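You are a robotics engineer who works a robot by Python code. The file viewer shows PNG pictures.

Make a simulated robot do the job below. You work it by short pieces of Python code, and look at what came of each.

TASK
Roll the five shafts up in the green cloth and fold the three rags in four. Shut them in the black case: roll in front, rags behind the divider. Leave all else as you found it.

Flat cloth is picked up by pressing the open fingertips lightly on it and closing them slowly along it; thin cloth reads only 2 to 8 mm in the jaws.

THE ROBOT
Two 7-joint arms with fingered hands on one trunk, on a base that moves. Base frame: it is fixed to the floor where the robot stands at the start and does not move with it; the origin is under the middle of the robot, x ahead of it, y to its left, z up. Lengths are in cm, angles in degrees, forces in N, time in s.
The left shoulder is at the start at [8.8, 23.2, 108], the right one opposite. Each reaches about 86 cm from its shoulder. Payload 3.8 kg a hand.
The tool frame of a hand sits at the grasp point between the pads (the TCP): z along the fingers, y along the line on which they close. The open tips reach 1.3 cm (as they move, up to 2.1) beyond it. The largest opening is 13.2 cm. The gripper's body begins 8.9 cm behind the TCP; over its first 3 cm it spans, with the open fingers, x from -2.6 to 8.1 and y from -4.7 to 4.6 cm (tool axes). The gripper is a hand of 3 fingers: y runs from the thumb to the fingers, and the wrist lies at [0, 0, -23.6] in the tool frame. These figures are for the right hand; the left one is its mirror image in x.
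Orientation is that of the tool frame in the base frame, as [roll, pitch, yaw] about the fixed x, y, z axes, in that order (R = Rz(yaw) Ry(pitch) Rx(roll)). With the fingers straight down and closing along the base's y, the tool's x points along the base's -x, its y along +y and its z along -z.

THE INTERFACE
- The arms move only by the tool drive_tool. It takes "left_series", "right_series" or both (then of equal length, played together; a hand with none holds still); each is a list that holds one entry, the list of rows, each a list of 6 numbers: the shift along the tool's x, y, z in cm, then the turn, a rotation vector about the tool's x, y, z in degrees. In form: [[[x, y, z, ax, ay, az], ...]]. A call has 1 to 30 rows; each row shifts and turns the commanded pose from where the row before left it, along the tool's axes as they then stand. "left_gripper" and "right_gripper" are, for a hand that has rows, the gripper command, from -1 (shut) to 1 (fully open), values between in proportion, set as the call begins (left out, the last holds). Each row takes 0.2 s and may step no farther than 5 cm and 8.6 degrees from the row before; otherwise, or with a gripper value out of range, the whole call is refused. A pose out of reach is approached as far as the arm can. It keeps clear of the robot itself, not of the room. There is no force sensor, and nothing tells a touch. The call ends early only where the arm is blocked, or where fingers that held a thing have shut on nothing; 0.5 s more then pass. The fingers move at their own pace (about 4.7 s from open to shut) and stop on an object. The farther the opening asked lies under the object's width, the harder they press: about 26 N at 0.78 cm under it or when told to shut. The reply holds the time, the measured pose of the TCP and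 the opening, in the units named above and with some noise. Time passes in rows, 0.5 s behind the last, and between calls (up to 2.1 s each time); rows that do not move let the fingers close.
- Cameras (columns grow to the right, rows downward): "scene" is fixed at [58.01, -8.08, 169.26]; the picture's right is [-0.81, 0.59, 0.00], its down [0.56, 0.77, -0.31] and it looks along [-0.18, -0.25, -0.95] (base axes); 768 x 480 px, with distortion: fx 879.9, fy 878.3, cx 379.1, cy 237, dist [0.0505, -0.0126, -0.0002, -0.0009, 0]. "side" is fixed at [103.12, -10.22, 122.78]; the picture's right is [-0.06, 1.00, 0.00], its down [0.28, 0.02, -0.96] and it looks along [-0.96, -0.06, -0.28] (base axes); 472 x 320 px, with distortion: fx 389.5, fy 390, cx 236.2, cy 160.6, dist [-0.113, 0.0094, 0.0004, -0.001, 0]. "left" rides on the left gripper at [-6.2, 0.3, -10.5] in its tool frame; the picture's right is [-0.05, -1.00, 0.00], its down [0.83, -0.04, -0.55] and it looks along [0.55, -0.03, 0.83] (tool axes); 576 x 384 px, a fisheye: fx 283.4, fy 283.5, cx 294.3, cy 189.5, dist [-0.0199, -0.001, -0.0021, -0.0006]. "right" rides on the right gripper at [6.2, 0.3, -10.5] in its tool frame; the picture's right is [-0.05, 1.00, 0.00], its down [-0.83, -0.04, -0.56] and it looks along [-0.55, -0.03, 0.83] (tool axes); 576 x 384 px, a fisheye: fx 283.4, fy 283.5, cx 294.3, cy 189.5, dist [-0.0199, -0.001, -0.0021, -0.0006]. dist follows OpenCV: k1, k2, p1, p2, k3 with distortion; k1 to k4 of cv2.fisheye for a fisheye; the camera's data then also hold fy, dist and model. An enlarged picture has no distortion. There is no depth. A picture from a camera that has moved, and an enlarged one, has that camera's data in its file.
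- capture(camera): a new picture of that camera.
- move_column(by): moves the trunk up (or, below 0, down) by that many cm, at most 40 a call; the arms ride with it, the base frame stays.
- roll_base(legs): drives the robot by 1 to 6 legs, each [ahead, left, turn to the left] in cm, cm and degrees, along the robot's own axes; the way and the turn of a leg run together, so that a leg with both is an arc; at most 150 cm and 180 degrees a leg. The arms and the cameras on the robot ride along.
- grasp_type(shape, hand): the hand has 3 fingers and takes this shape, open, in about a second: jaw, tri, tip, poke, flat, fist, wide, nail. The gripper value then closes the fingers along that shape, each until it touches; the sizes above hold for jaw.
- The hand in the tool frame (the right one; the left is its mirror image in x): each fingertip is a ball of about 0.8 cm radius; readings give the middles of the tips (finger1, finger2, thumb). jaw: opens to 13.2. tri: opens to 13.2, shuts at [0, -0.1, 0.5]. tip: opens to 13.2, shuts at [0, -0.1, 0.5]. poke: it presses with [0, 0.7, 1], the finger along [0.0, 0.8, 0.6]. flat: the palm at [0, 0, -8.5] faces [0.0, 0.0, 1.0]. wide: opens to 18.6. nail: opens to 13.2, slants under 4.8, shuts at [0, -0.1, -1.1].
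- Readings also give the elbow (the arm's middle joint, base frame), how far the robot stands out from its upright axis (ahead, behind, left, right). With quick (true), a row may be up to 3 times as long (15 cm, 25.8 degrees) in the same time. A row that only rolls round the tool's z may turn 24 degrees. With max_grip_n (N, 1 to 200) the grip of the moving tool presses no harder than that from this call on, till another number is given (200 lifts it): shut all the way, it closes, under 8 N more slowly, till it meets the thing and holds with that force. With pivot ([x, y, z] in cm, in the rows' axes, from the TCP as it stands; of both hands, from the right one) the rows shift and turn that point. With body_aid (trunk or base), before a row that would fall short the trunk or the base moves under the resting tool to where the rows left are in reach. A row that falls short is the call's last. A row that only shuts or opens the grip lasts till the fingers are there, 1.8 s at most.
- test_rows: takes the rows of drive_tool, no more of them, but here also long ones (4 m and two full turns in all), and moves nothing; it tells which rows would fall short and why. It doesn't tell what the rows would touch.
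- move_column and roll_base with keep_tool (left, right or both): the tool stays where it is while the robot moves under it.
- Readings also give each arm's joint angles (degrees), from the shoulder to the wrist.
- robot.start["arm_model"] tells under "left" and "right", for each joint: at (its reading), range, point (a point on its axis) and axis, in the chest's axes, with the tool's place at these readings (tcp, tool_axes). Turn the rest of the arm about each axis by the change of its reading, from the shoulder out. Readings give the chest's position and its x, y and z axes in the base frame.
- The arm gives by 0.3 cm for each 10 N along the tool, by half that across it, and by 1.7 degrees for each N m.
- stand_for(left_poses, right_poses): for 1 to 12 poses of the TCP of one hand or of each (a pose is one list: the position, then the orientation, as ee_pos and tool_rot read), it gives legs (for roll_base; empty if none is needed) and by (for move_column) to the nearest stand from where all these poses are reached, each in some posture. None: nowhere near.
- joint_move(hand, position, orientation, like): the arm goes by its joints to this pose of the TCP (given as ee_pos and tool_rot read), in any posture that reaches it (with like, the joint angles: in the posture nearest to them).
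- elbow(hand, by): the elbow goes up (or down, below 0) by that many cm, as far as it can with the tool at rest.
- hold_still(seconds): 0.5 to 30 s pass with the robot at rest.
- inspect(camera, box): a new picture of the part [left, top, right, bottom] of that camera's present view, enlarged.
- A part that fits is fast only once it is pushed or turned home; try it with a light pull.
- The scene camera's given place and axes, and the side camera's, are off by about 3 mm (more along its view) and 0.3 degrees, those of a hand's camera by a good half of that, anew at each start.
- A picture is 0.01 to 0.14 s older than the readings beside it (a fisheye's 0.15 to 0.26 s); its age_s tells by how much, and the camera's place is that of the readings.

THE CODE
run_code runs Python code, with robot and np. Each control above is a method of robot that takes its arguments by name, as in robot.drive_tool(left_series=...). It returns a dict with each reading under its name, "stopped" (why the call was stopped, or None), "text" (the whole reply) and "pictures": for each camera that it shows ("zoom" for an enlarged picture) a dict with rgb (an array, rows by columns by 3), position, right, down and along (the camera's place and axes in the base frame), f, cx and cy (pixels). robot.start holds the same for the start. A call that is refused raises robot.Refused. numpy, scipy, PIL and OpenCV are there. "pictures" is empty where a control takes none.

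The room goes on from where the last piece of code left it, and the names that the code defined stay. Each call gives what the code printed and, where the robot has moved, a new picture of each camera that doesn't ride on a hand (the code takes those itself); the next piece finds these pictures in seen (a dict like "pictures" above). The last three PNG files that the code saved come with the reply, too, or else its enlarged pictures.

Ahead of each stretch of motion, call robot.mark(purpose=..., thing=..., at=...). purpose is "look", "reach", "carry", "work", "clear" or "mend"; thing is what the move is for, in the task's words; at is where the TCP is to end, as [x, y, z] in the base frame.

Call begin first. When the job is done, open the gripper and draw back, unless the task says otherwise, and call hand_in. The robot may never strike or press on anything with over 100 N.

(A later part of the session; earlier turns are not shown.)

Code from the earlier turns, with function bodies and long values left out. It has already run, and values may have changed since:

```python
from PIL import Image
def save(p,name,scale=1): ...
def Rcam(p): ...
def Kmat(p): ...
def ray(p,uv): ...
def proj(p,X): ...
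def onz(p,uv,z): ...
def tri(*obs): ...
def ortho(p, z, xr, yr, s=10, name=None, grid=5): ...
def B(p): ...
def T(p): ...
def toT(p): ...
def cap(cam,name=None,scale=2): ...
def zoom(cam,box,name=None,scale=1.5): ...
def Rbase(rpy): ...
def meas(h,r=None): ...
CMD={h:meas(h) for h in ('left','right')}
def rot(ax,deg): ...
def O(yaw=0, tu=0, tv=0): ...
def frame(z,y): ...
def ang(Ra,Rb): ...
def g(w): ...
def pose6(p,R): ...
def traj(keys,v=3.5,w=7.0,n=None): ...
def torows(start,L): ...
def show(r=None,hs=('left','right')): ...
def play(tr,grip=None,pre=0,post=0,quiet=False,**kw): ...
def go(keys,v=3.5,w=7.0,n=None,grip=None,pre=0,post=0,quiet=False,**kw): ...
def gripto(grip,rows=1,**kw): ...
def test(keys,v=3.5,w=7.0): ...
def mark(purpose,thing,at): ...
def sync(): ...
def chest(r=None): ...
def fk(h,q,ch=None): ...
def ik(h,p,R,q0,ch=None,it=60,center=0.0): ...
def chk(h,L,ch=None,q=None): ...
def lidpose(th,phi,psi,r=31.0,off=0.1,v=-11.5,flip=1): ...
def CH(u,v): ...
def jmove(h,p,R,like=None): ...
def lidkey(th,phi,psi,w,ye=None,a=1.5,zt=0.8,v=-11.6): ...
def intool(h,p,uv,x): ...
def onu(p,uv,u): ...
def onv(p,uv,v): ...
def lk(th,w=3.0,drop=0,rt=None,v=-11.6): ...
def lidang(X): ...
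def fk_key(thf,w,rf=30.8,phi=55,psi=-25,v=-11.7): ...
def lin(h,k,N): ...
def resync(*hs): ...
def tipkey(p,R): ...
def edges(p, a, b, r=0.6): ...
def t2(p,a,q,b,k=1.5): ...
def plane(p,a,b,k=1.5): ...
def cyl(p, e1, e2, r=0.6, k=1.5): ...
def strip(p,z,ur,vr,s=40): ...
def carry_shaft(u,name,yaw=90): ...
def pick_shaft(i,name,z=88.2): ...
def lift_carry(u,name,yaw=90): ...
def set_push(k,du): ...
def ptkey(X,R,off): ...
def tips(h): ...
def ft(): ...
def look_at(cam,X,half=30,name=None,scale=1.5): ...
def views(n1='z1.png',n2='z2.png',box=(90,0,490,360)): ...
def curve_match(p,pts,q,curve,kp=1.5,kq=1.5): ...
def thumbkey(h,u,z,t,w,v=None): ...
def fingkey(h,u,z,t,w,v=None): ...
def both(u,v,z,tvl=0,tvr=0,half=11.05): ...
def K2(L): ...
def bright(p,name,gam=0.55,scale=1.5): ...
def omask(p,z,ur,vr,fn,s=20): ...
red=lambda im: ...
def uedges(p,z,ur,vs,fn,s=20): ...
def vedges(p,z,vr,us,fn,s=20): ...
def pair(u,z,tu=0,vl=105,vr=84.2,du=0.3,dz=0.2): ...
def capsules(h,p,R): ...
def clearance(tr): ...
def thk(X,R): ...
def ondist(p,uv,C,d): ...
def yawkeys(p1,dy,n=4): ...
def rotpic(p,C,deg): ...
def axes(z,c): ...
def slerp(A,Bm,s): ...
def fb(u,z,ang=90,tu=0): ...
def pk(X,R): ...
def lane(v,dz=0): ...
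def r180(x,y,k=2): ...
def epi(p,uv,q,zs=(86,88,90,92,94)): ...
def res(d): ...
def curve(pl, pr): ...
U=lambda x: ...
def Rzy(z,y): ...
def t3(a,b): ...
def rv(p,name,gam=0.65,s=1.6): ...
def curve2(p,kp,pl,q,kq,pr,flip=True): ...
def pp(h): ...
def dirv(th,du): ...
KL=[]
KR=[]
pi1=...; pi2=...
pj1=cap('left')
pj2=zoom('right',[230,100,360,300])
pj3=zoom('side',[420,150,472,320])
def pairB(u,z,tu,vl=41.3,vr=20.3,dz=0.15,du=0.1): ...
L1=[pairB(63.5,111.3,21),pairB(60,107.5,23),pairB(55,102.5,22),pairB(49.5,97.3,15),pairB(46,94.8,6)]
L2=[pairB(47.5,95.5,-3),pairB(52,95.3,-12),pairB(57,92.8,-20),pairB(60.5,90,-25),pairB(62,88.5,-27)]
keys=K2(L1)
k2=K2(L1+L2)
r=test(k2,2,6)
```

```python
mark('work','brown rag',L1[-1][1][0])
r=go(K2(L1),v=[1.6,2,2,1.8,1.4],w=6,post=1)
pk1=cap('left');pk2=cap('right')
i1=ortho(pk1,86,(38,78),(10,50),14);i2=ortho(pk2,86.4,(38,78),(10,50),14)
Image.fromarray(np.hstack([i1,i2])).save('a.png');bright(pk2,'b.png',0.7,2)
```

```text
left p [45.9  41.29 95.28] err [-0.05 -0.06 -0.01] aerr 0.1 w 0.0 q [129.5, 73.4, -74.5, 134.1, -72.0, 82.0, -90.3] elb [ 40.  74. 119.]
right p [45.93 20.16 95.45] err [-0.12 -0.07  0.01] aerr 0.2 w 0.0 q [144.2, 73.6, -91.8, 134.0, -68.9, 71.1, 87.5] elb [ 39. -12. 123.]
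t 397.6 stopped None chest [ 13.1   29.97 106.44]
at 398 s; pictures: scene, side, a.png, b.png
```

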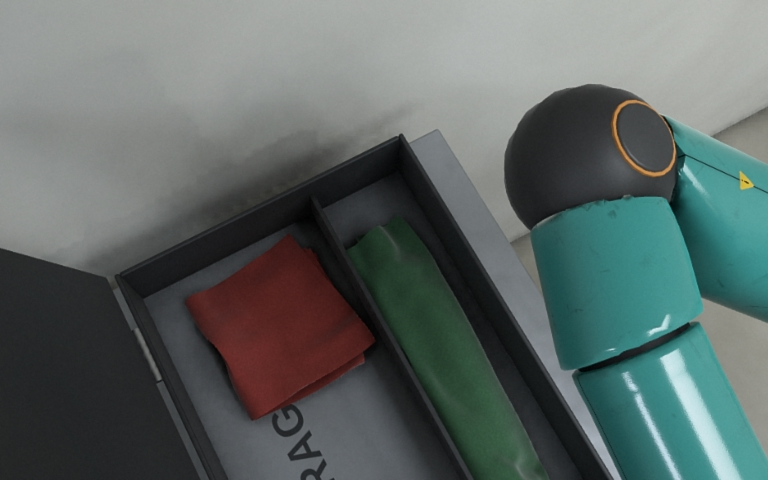

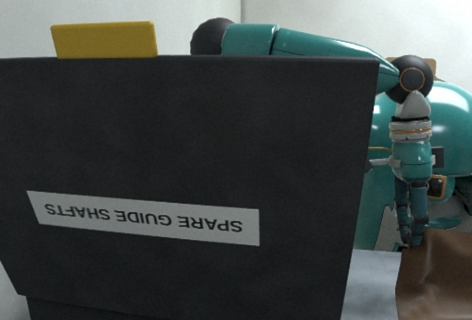

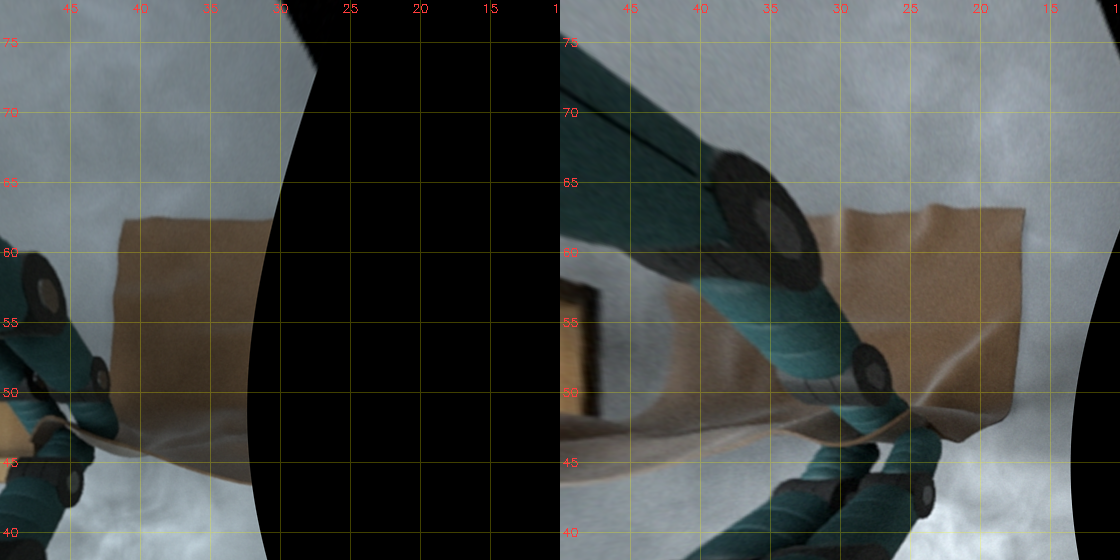

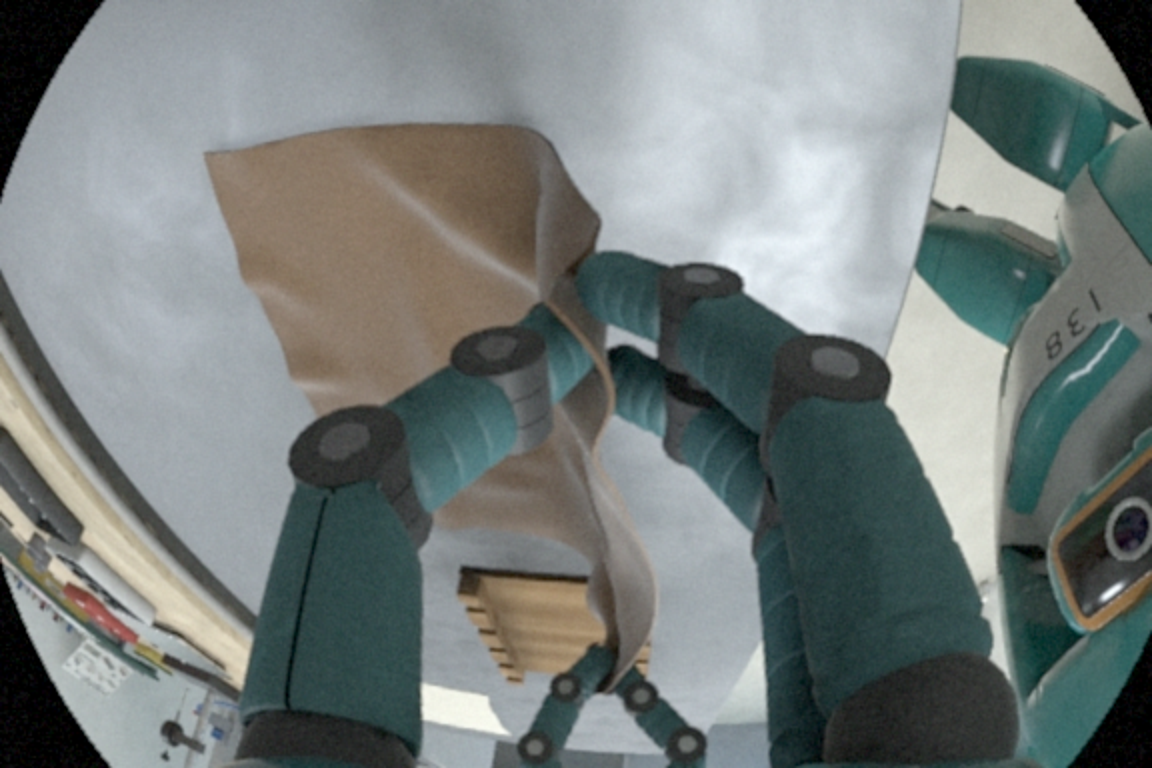

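```python
L2=[pairB(47.5,95.5,-3,41,19.8),pairB(52,95.2,-13,40.5,19.2,du=.3),pairB(56,92.8,-23,40,18.7,du=.5),pairB(58.6,90.2,-30,39.9,18.5,du=.6),pairB(59.7,88.5,-33,39.9,18.5,du=.7,dz=.25)]
keys=K2(L2);r=test(keys,1.5,6)
if 'every row' in r['text']:
    mark('work','brown rag',L2[-1][1][0])
    r=go(keys,v=[1.4,1.7,1.6,1.3,1.0],w=6,post=1)
    pl1=zoom('left',[60,0,520,300]);bright(pl1,'a.png',0.7,1.5)
    pl2=zoom('right',[60,0,520,300]);bright(pl2,'b.png',0.6,1.5)
```

```text
12 rows: every row is in reach
left fingertips at the last pose, as now bent (base frame): [[64.4, 30.5, 88.2], [64.7, 32.9, 88.0], [63.8, 31.8, 88.8]]
right fingertips at the last pose, as now bent (base frame): [[61.4, 9.4, 88.7], [61.9, 11.7, 89.1], [62.8, 10.4, 88.3]]
left p [59.91 39.93 88.85] err [-0.06 -0.02 -0.07] aerr 0.3 w 0.0 q [117.7, 44.0, -82.8, 62.5, -54.2, 105.6, -131.7] elb [ 49.  61. 110.]
right p [60.58 18.45 89.1 ] err [-0.09  0.01 -0.07] aerr 0.2 w 0.0 q [123.0, 47.3, -95.3, 62.8, -45.1, 100.6, 42.4] elb [ 49.  -2. 113.]
t 403.6 stopped None chest [ 13.1   29.97 106.41]
at 404 s; pictures: scene, side, a.png, b.png
```

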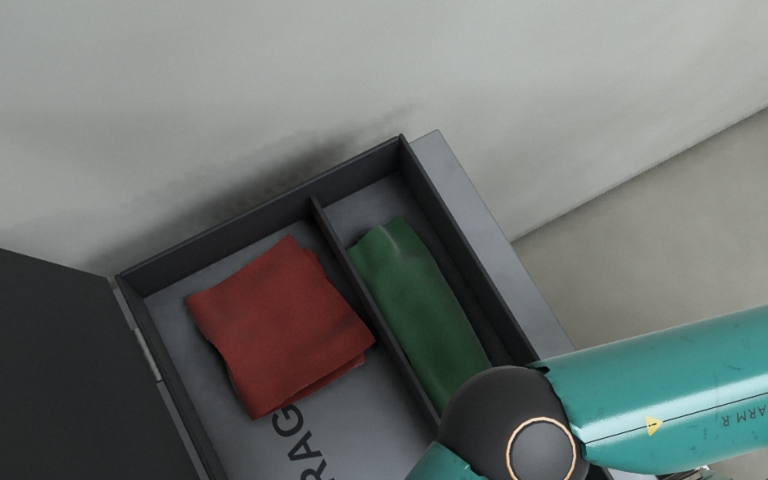

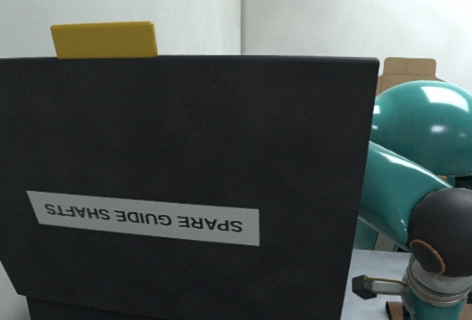

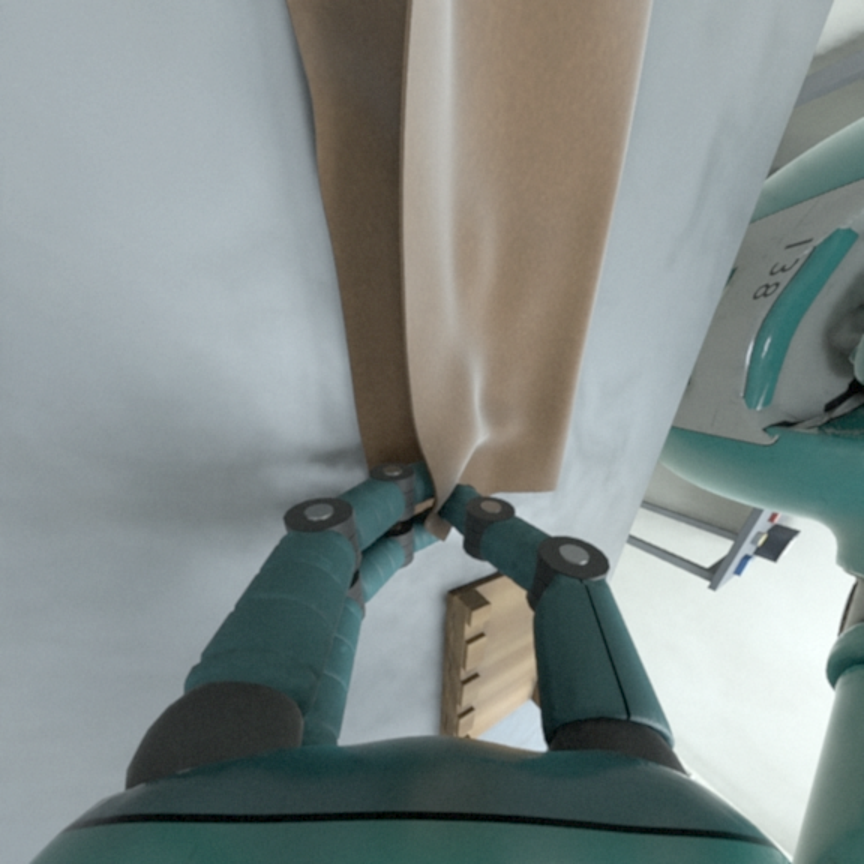

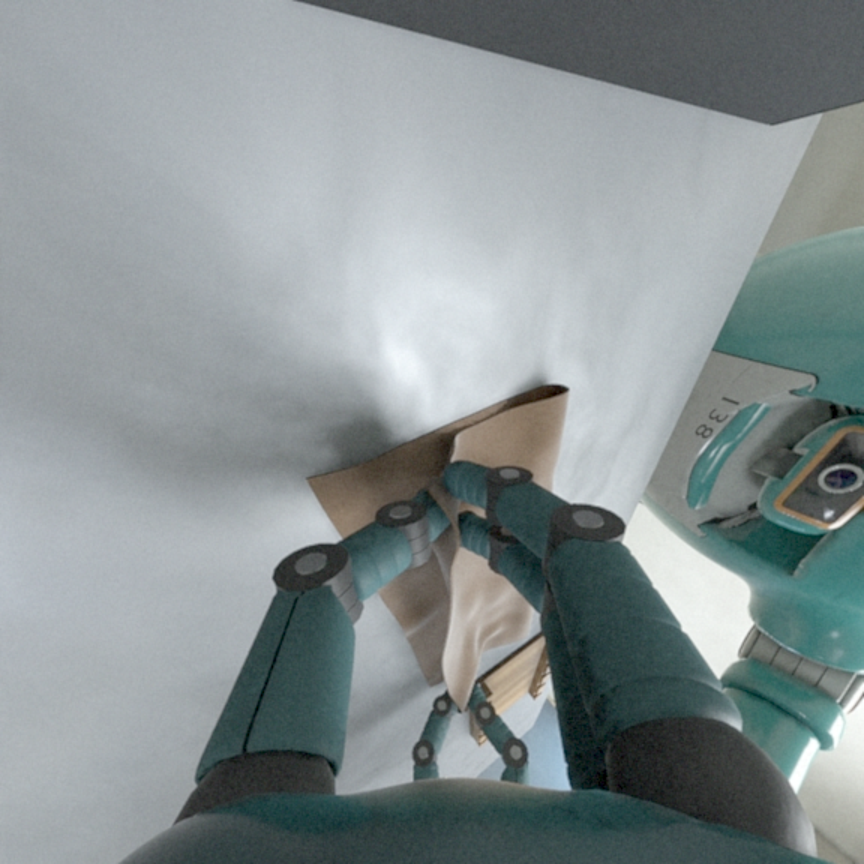

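```python
f=lambda p,a,z:onz(p,(a[0]/1.5,a[1]/1.5),z).round(1)
print('R hem',f(pl2,(308,478),86.4),'crease',f(pl2,(568,388),86.9),'upper side edge',f(pl2,(455,432),86.9))
print('L hem',f(pl1,(370,470),85.9),f(pl1,(340,290),85.9),f(pl1,(290,0),85.9),'crease',f(pl1,(555,490),86.4),f(pl1,(600,250),86.4),f(pl1,(650,0),86.4))
print('top edge',f(pl1,(405,300),88.8),f(pl1,(408,0),88.8))
```

```text
R hem [64.9 16.5 86.4] crease [51.4 16.  86.9] upper side edge [58.6 16.4 86.9]
L hem [62.1 38.8 85.9] [62.7 32.8 85.9] [63.2 27.6 85.9] crease [49.8 41.5 86.4] [50.7 29.6 86.4] [50.9 23.  86.4]
top edge [61.8 33.3 88.8] [61.6 28.4 88.8]
at 404 s; pictures: none, as the robot has not moved
```

```python
r=go(K2([pairB(60.0,88.4,-33,39.9,18.4,du=1.5,dz=.25)]),n=[2],quiet=True) if False else None
La=[pairB(60.0,88.4,-33,39.9,18.4,du=1.5,dz=.25)]
Lb=[pairB(60.6,88.5,-33,39.9,18.4,du=1.5,dz=.25),pairB(63.2,89.0,-31,40.2,18.3,du=1.5,dz=.25),pairB(64.5,92,-24,40.8,18.5,du=1.3),pairB(63,98,-10,43,20,du=0)]
rr=test(K2(La+Lb),1.5,6)
if 'every row' in rr['text']:
    r=go(K2(La),n=[2],quiet=True)
    mark('clear','brown rag',Lb[-1][1][0])
    r=go(K2(Lb),n=[5,3,3,3],grip={'left':2.6,'right':2.6})
    pm1=cap('left');pm2=cap('right')
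    i1=ortho(pm1,86.1,(42,72),(10,48),15);i2=ortho(pm2,86.6,(42,72),(10,48),15)
    Image.fromarray(np.hstack([i1,i2])).save('a.png');bright(pm2,'b.png',0.7,2)
```

```text
10 rows: every row is in reach
left fingertips at the last pose, as now bent (base frame): [[68.2, 33.1, 97.8], [68.5, 35.5, 97.5], [67.4, 34.5, 98.0]]
right fingertips at the last pose, as now bent (base frame): [[64.3, 10.5, 97.8], [64.7, 12.9, 98.3], [65.7, 11.5, 98.0]]
left p [63.07 42.96 98.36] err [-0.01 -0.09 -0.13] aerr 0.2 w 2.59 q [128.6, 57.0, -80.8, 77.7, -62.3, 98.5, -128.5] elb [ 46.  66. 117.]
right p [63.01 19.93 98.53] err [-0.08  0.   -0.11] aerr 0.1 w 2.66 q [137.7, 55.4, -95.5, 77.6, -52.6, 89.8, 49.7] elb [ 45.  -4. 121.]
t 411.8 stopped None chest [ 13.14  29.95 106.44]
at 412 s; pictures: scene, side, a.png, b.png
```

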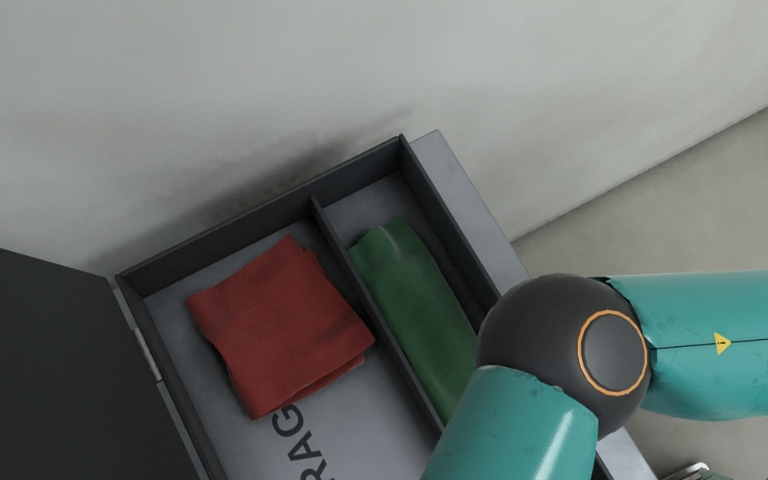

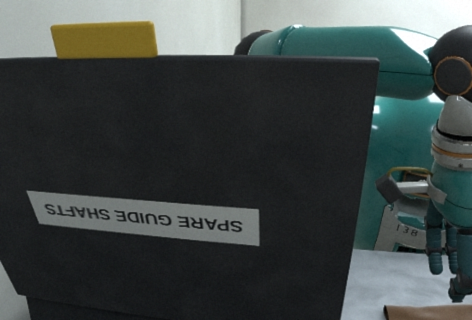

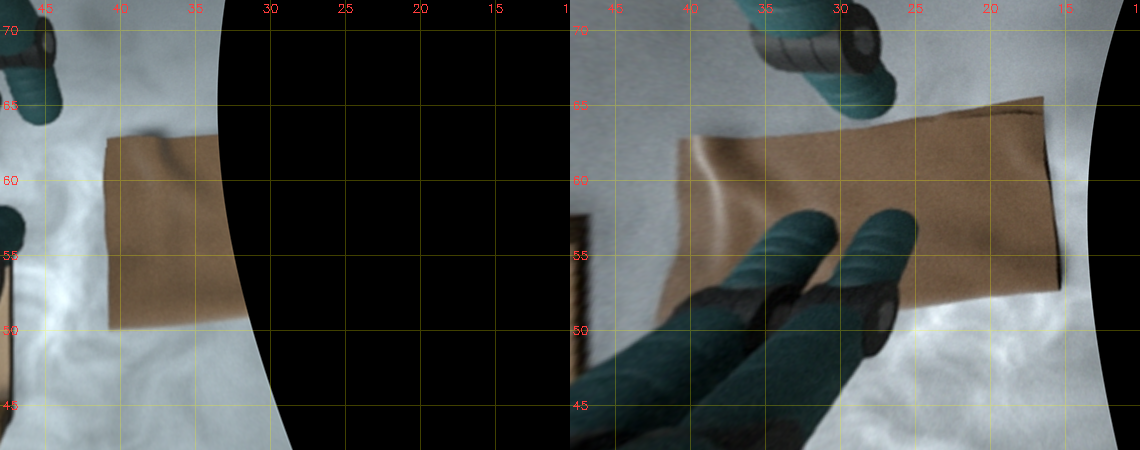

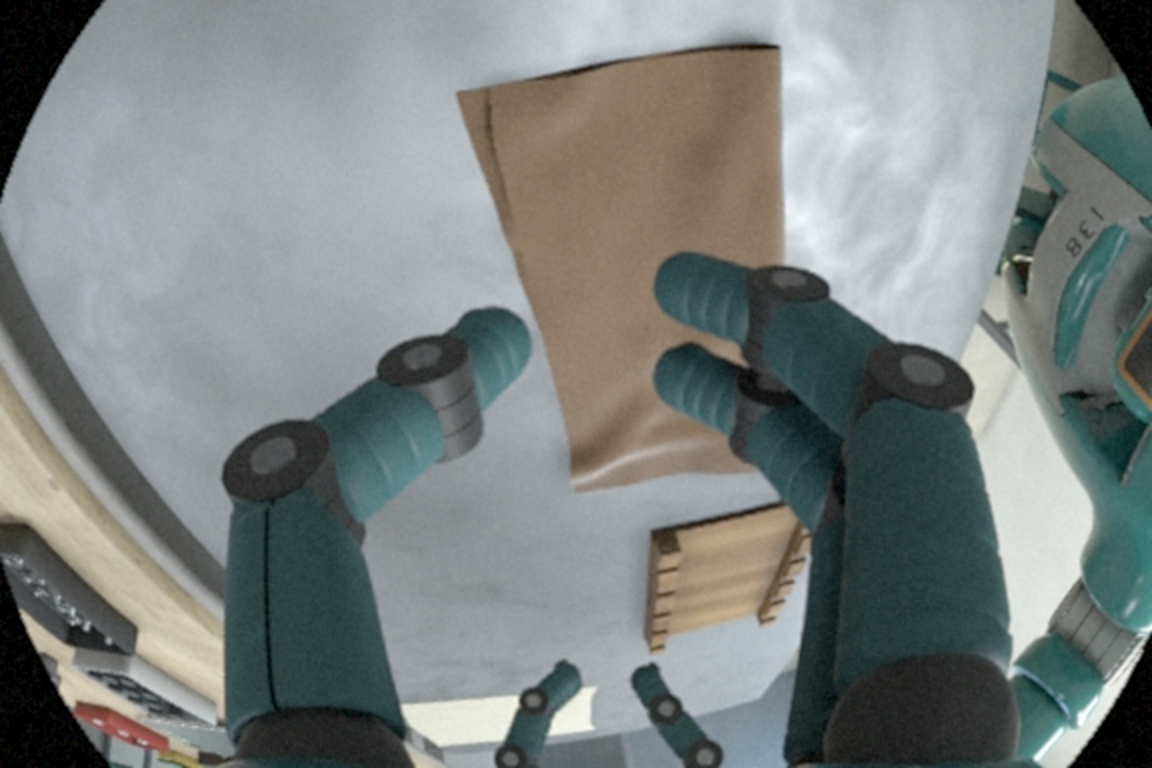

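```python
Cb=np.array([57.5,28.3]);Rb=O(185.7)
keys={'right':[((60,24.5,98),O(140,-4)),((Cb[0],Cb[1],94),Rb)],'left':[((61.5,50,102),O(-45,-4,-5)),((60,56,104),O(0,0,-4))]}
print(clearance(traj(keys,3,8)));r=test(keys,3,8)
if 'every row' in r['text']:
    mark('reach','brown rag',(Cb[0],Cb[1],87.3))
    r=go(keys,v=3,w=8,grip={'right':8,'left':3.7},post=1)
    pn=cap('right');i2=ortho(pn,86.6,(42,72),(10,48),22,'a.png')
```

```text
[10.6 10.8 11.4 12.2 13.3 14.6 15.4 16.  15.9 15.7 15.9 16.2 16.6 16.9]
14 rows: every row is in reach
left fingertips at the last pose, as now bent (base frame): [[68.2, 49.5, 103.3], [65.8, 49.9, 103.3], [66.5, 45.5, 103.7]]
right fingertips at the last pose, as now bent (base frame): [[61.8, 18.4, 93.5], [59.4, 18.5, 93.4], [60.7, 22.8, 93.6]]
right p [57.45 28.32 93.95] err [-0.05  0.02 -0.05] aerr 0.3 w 7.92 q [132.6, 46.8, -84.6, 95.4, -71.1, 86.8, -19.0] elb [ 48.  -0. 118.]
left p [ 59.95  55.93 103.94] err [-0.05 -0.07 -0.06] aerr 0.2 w 3.67 q [139.8, 80.2, -89.5, 93.3, -63.1, 97.2, -46.1] elb [ 37.  76. 121.]
t 415.2 stopped None chest [ 13.09  29.97 106.48]
at 415 s; pictures: scene, side, a.png
```

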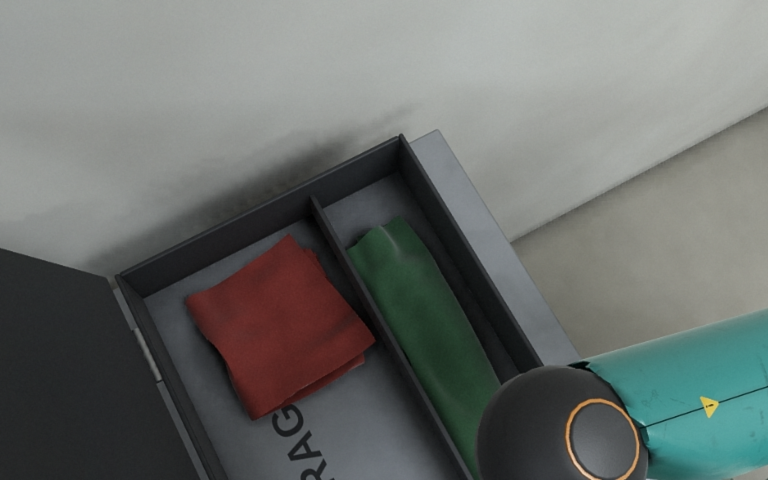

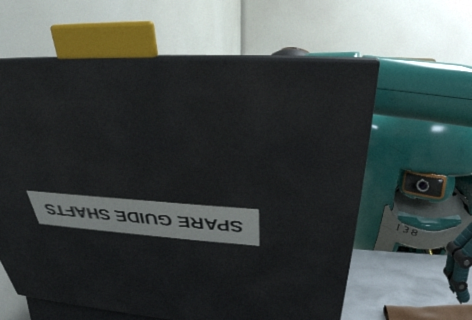

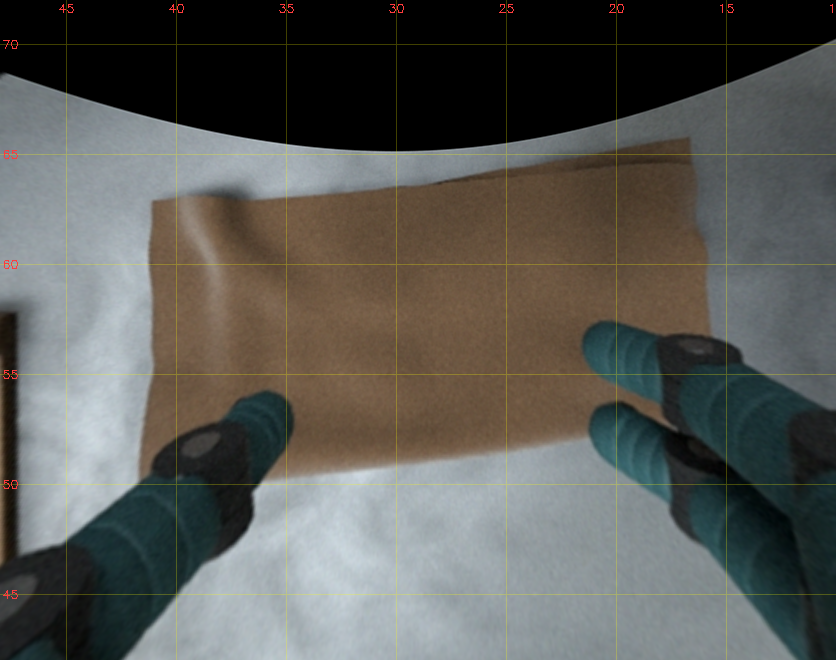

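```python
Cb=np.array([57.4,28.6])
r=go({'right':[((Cb[0],Cb[1],88.6),Rb),((Cb[0],Cb[1],87.3),Rb)]},n=[3,2])
r=gripto({'right':0},rows=10,max_grip_n=7)
p=zoom('right',[60,0,520,300]);bright(p,'a.png',0.7,1.5)
p=look_at('left',(57.4,28.6,88),60);bright(p,'b.png',0.7,1.3)
```

```text
right p [57.35 28.62 87.46] err [-0.05  0.02  0.16] aerr 0.4 w 7.96 q [127.8, 45.0, -88.5, 97.7, -76.4, 80.4, -16.8] elb [ 49.   0. 115.]
t 416.5 stopped None chest [ 13.06  29.97 106.44]
right p [57.37 28.66 87.59] err [-0.03  0.06  0.29] aerr 0.4 w 0.0 q [127.9, 45.1, -88.3, 97.8, -76.4, 80.4, -16.8] elb [ 49.   0. 115.]
t 422.5 stopped None chest [ 13.06  29.97 106.43]
at 423 s; pictures: scene, side, a.png, b.png
```

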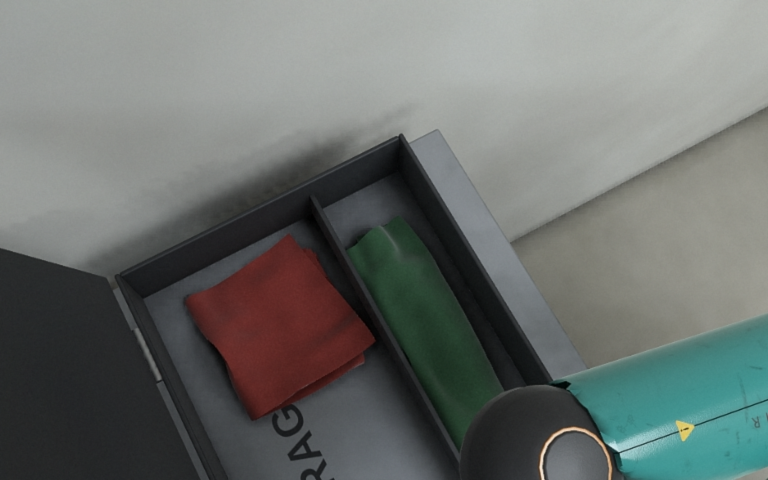

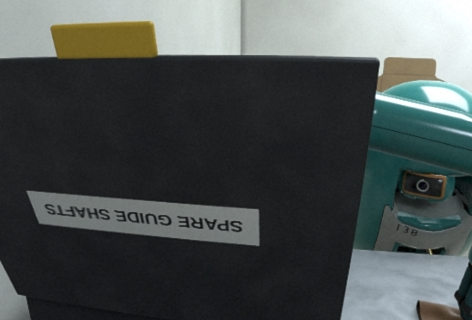

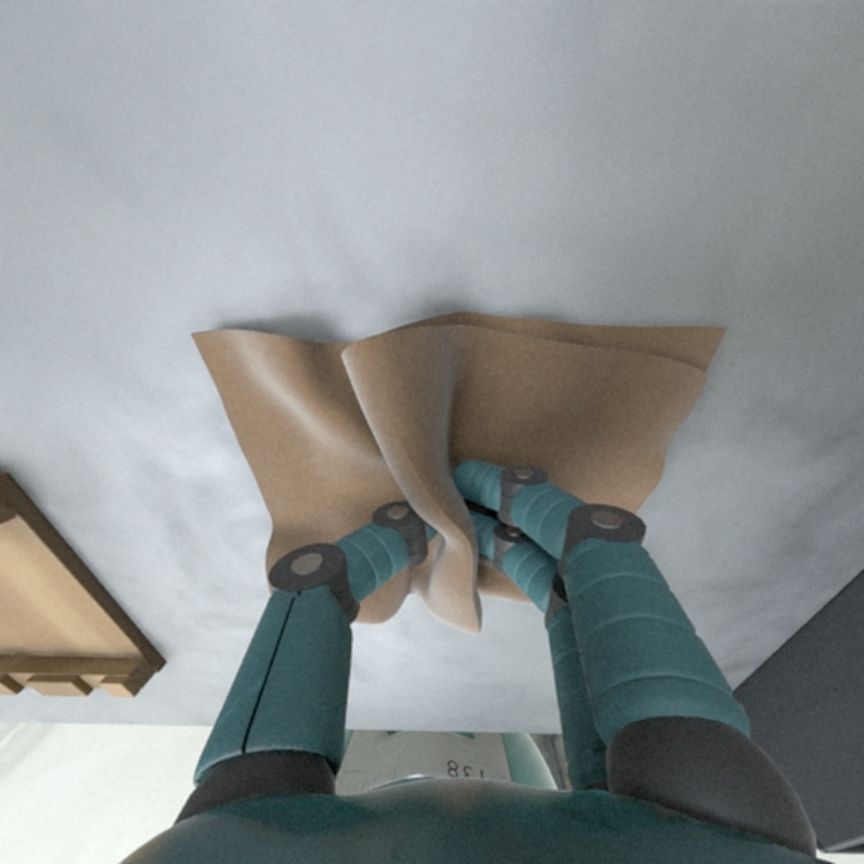

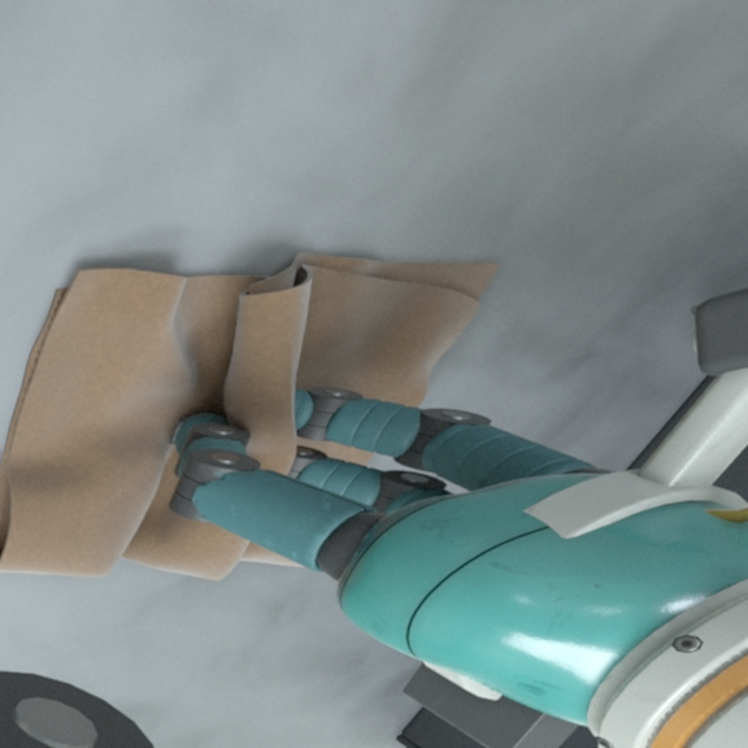

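```python
po=cap('right');pq=cap('left')
i2=ortho(po,86.5,(46,70),(12,46),16);i1=ortho(pq,86.0,(46,70),(12,46),16)
Image.fromarray(np.hstack([i1,i2])).save('a.png')
p=look_at('left',(62,28.6,88),22);bright(p,'b.png',0.65,1.6)
p=zoom('side',[400,260,472,320]);bright(p,'c.png',0.65,1.6)
```

```text
at 423 s; pictures: a.png, b.png, c.png
```

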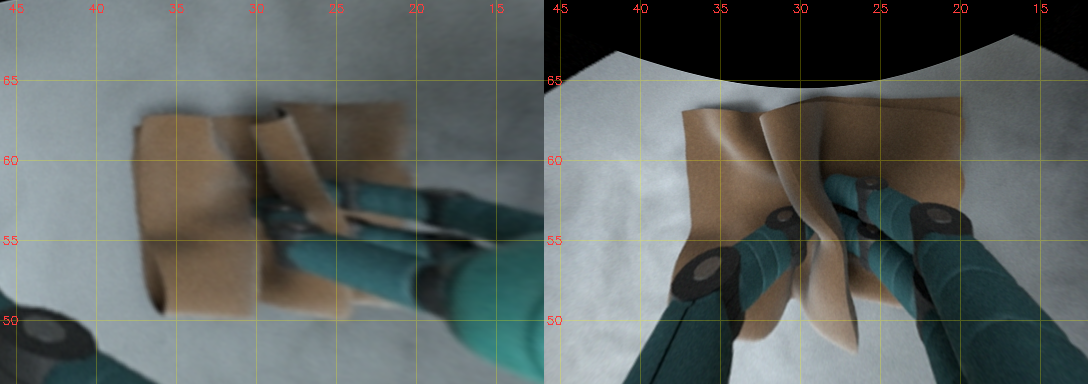

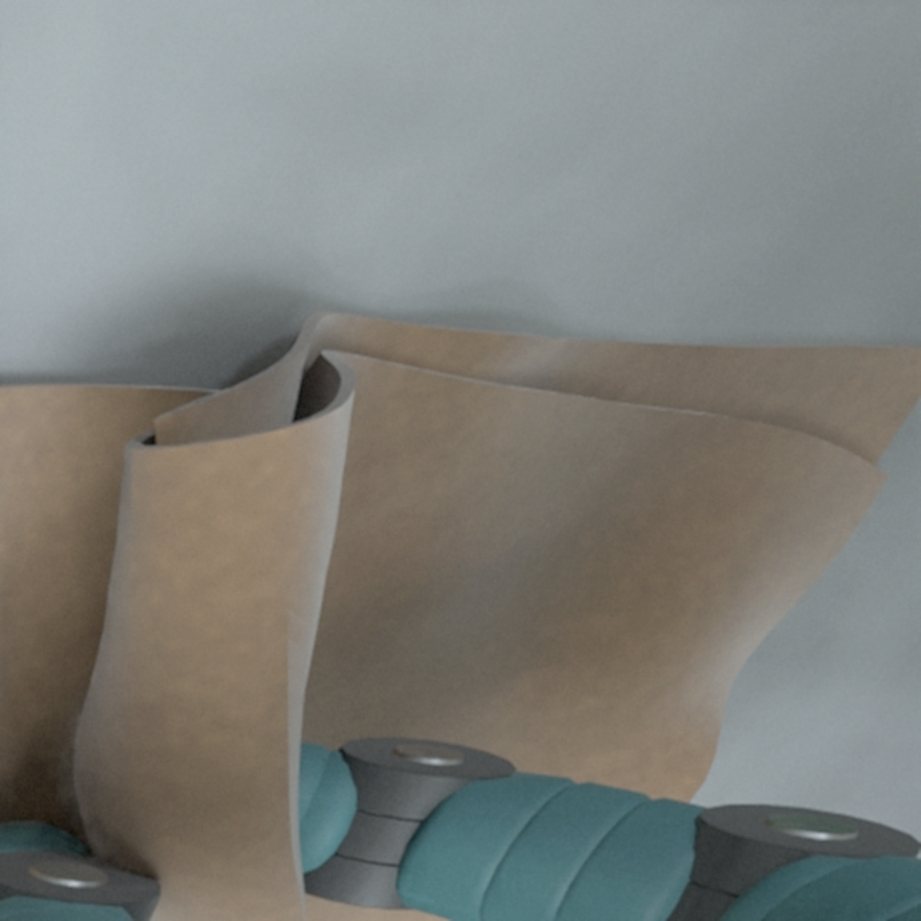

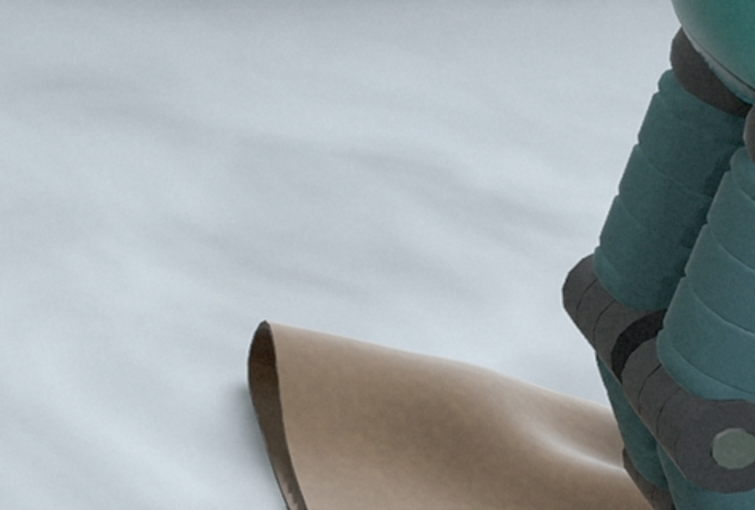

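```python
vb=-1.0
mark('carry','brown rag',(60.3,vb,88.9))
r=go({'right':[((57.4,28.6,93),Rb),((56.5,27.5,100),O(182)),((54,22,106.5),O(165))],'left':[((60,56,104),O(15,0,-4)),((60,56,104),O(45,0,-4)),((60,57,104),O(90,0,-4))]},v=[1.2,1.8,2.2],w=9,max_grip_n=10) if False else None
r=go({'right':[((57.4,28.6,93),Rb),((56.5,27.5,100),O(182)),((54,22,106.5),O(165))]},v=[1.2,1.8,2.2],max_grip_n=10,post=1)
p=zoom('right',[60,0,520,300]);bright(p,'a.png',0.7,1.3)
p=zoom('side',[340,130,472,320]);bright(p,'b.png',0.65,1.6)
```

```text
right p [ 53.89  22.   106.46] err [-0.11  0.   -0.04] aerr 0.2 w 0.0 q [145.3, 59.1, -82.4, 98.5, -58.5, 97.6, -2.0] elb [ 43.  -5. 125.]
t 425.7 stopped None chest [ 13.11  29.98 106.45]
at 426 s; pictures: scene, side, a.png, b.png
```

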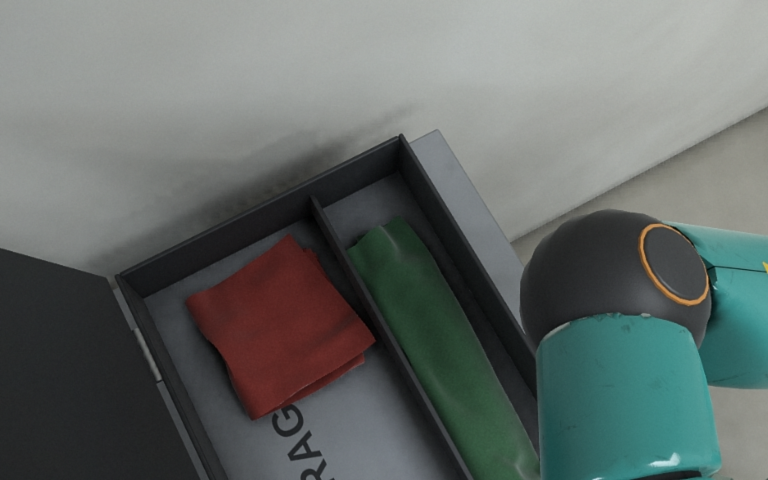

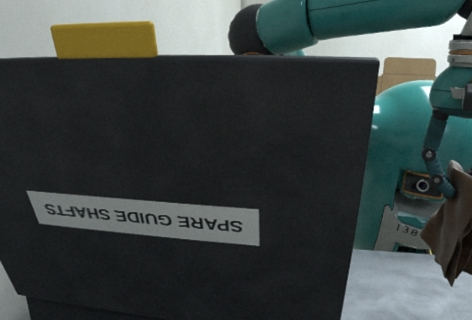

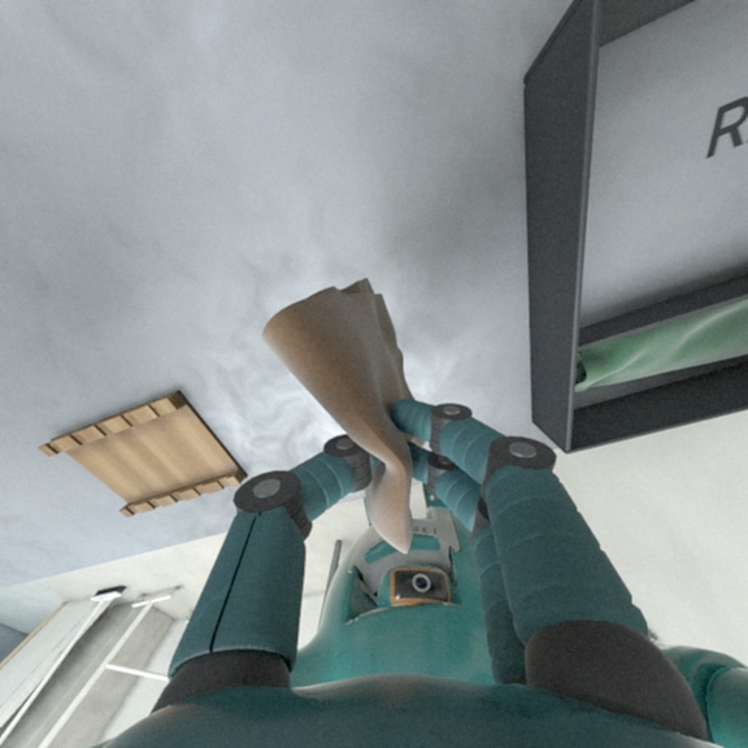

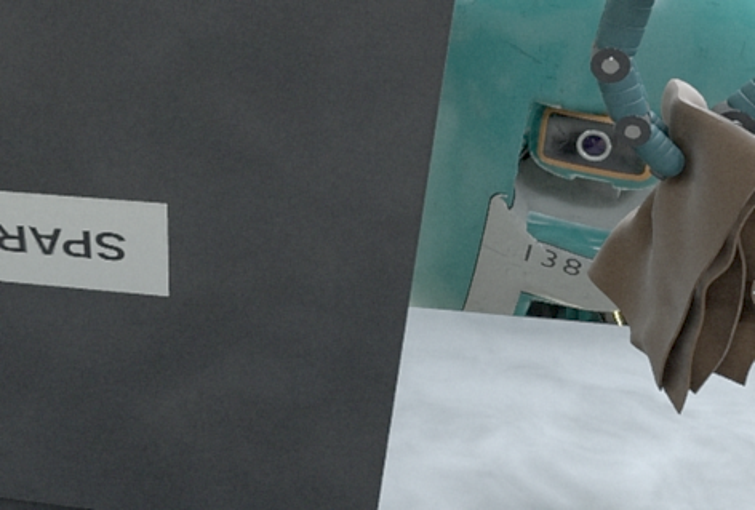

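```python
keys={'right':[((50,11,107.3),O(135)),((46,1.5,106.5),O(103,0,-3)),((44.5,vb-.3,103.5),O(90,0,-4))],
      'left':[((59,56,104),O(35,0,-4)),((58,56,104),O(72,0,-4)),((58,56,104),O(90,0,-4))]}
r=test(keys,2.5,8)
if 'every row' in r['text']:
    r=go(keys,v=[2.6,2.4,1.4],w=8,post=1)
    p1=zoom('right',[60,0,520,300]);bright(p1,'a.png',0.7,1.4)
    p2=look_at('left',(44.5,-1,98),30);bright(p2,'b.png',0.65,1.4)
    p3=cap('scene');print(proj(p3,(44.5,-1,98)))
```

```text
13 rows: every row is in reach
left fingertips at the last pose, as now bent (base frame): [[62.3, 49.4, 103.4], [62.0, 47.0, 103.5], [67.6, 47.5, 103.5]]
right fingertips at the last pose, as now bent (base frame): [[42.9, -8.2, 103.0], [43.3, -5.8, 102.8], [44.6, -7.2, 103.0]]
right p [ 44.48  -1.28 103.47] err [-0.02  0.02 -0.03] aerr 0.2 w 0.0 q [148.3, 103.0, -88.3, 126.0, -59.9, 105.5, 56.1] elb [ 27. -22. 119.]
left p [ 57.93  55.94 103.93] err [-0.07 -0.06 -0.07] aerr 0.3 w 3.67 q [147.3, 82.5, -98.2, 98.1, -60.2, 94.4, 44.8] elb [ 35.  76. 123.]
t 432.0 stopped None chest [ 13.09  29.97 106.44]
[[531.86 430.52]]
at 434 s; pictures: scene, side, a.png, b.png
```

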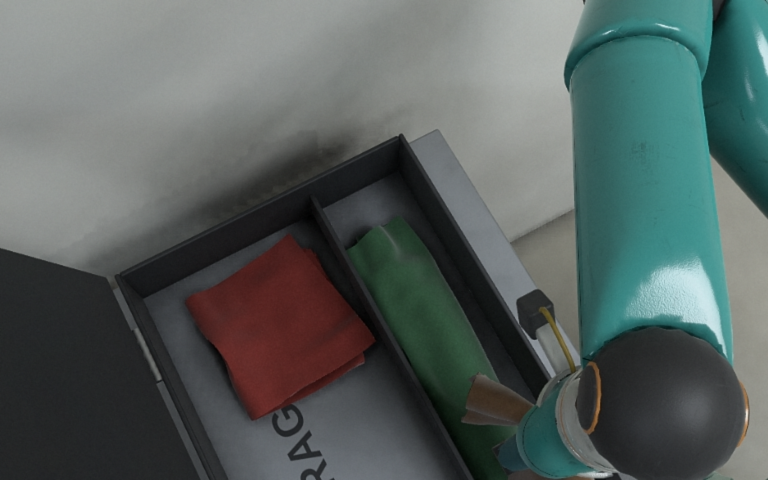

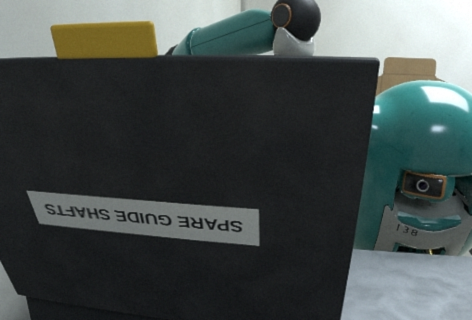

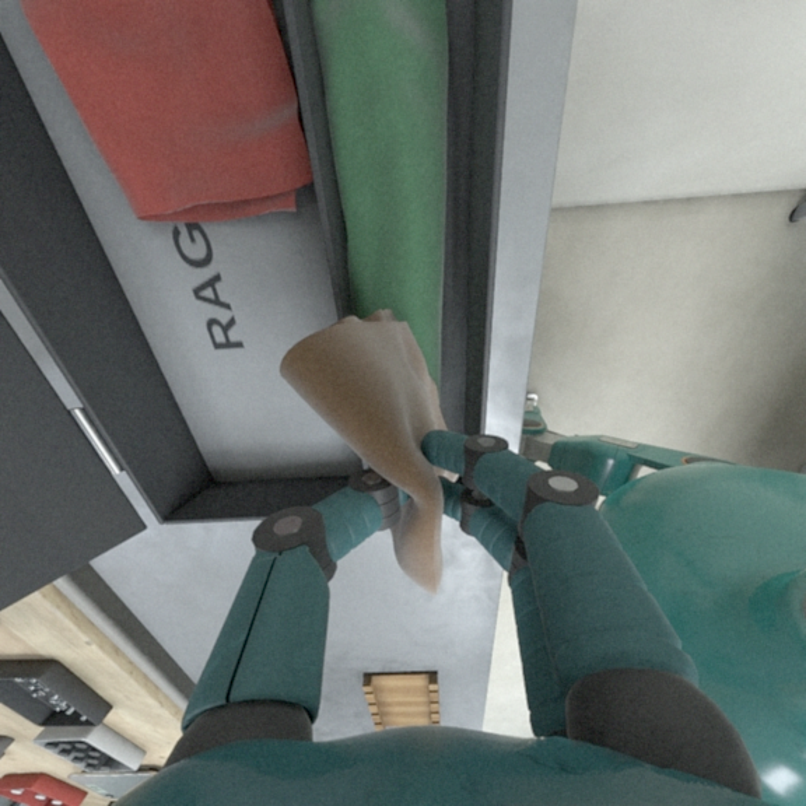

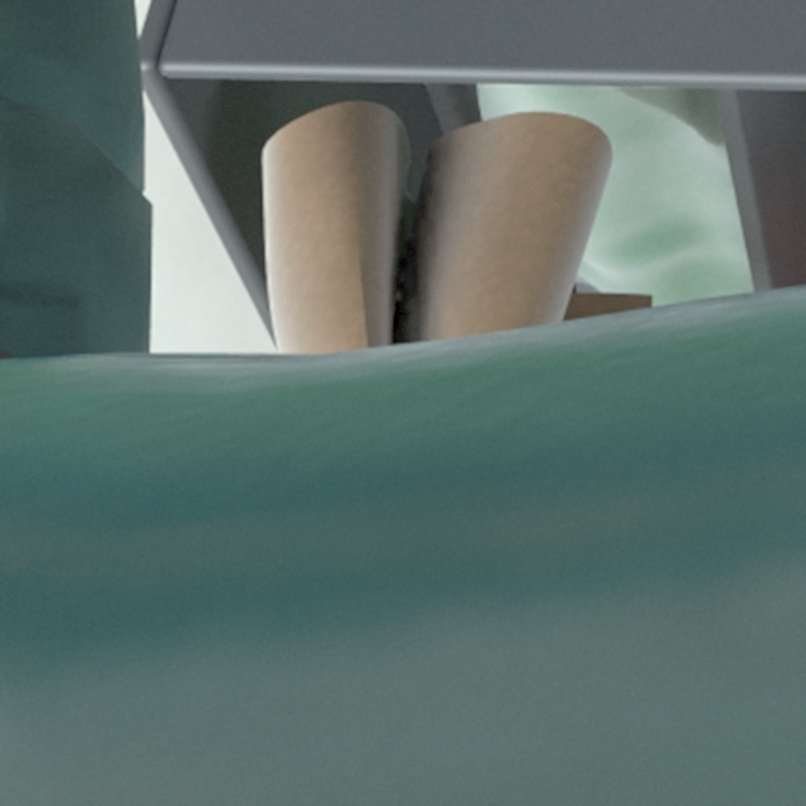

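```python
def inhand(pic,pos,R):
    q=dict(pic);q['position']=R.T@(np.array(pic['position'])-pos)
    for a in ('right','down','along'): q[a]=R.T@np.array(pic[a])
    return q
pos1=np.array([44.48,-1.28,103.47]);R1=O(90,0,-4)
qa=inhand(p,np.array([53.89,22,106.46]),O(165));qb=inhand(p2,pos1,R1)
for b in ((263,155),(300,120),(350,100)):
    X,e=tri((qa,(588/1.6,278/1.6)),(qb,(b[0]/1.4,b[1]/1.4)));print(X,e,(pos1+R1@X).round(1))
qc=inhand(p1,pos1,R1)
X,e=tri((qa,(681/1.6,413/1.6)),(qc,(405/1.4,322/1.4)));print('low corner',X,e,(pos1+R1@X).round(1))
p4=zoom('scene',[440,350,640,480]);bright(p4,'a.png',0.65,1.4)
```

```text
[-4.58  3.22  9.84] [0.45, 0.45] [41.3  2.6 93.3]
[-5.09  2.88 10.19] [0.12, 0.12] [41.6  3.1 92.9]
[-5.27  2.44 10.41] [0.33, 0.33] [42.   3.3 92.7]
low corner [ 5.47 -1.01 11.28] [0.44, 0.44] [45.5 -7.5 92.6]
at 436 s; pictures: a.png
```

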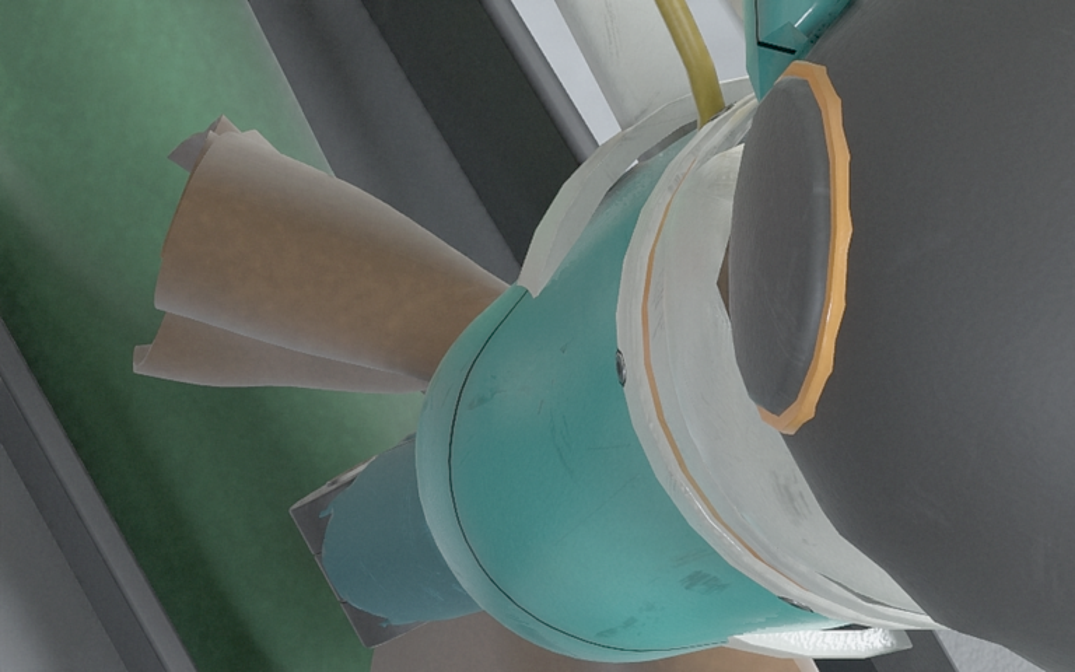

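```python
vb=-0.2
Lb=[((43.8,vb,100.5),O(90,0,-4)),((43.9,vb,98.1),O(90,0,-4)),((46,vb,96.9),O(90,-2,-3)),((50,vb,95.8),O(90,-5,-2)),((55,vb,93.8),O(90,-8,-1)),((58.7,vb,90.9),O(90,-10,0))]
r=test({'right':Lb},1.5)
if 'every row' in r['text']:
    r=go({'right':Lb},v=[1.5,1.2,1.2,1.5,1.5,1.3])
    p1=zoom('right',[60,0,520,300]);bright(p1,'a.png',0.7,1.5)
```

```text
15 rows: every row is in reach
right fingertips at the last pose, as now bent (base frame): [[57.1, -8.9, 90.4], [57.5, -6.6, 90.4], [58.7, -7.9, 90.3]]
right p [58.64 -0.23 90.83] err [-0.06 -0.03 -0.07] aerr 0.0 w 0.0 q [130.8, 81.2, -101.5, 96.1, -65.5, 88.8, 38.4] elb [ 38. -17. 118.]
t 442.1 stopped None chest [ 13.07  29.96 106.53]
at 442 s; pictures: scene, side, a.png
```

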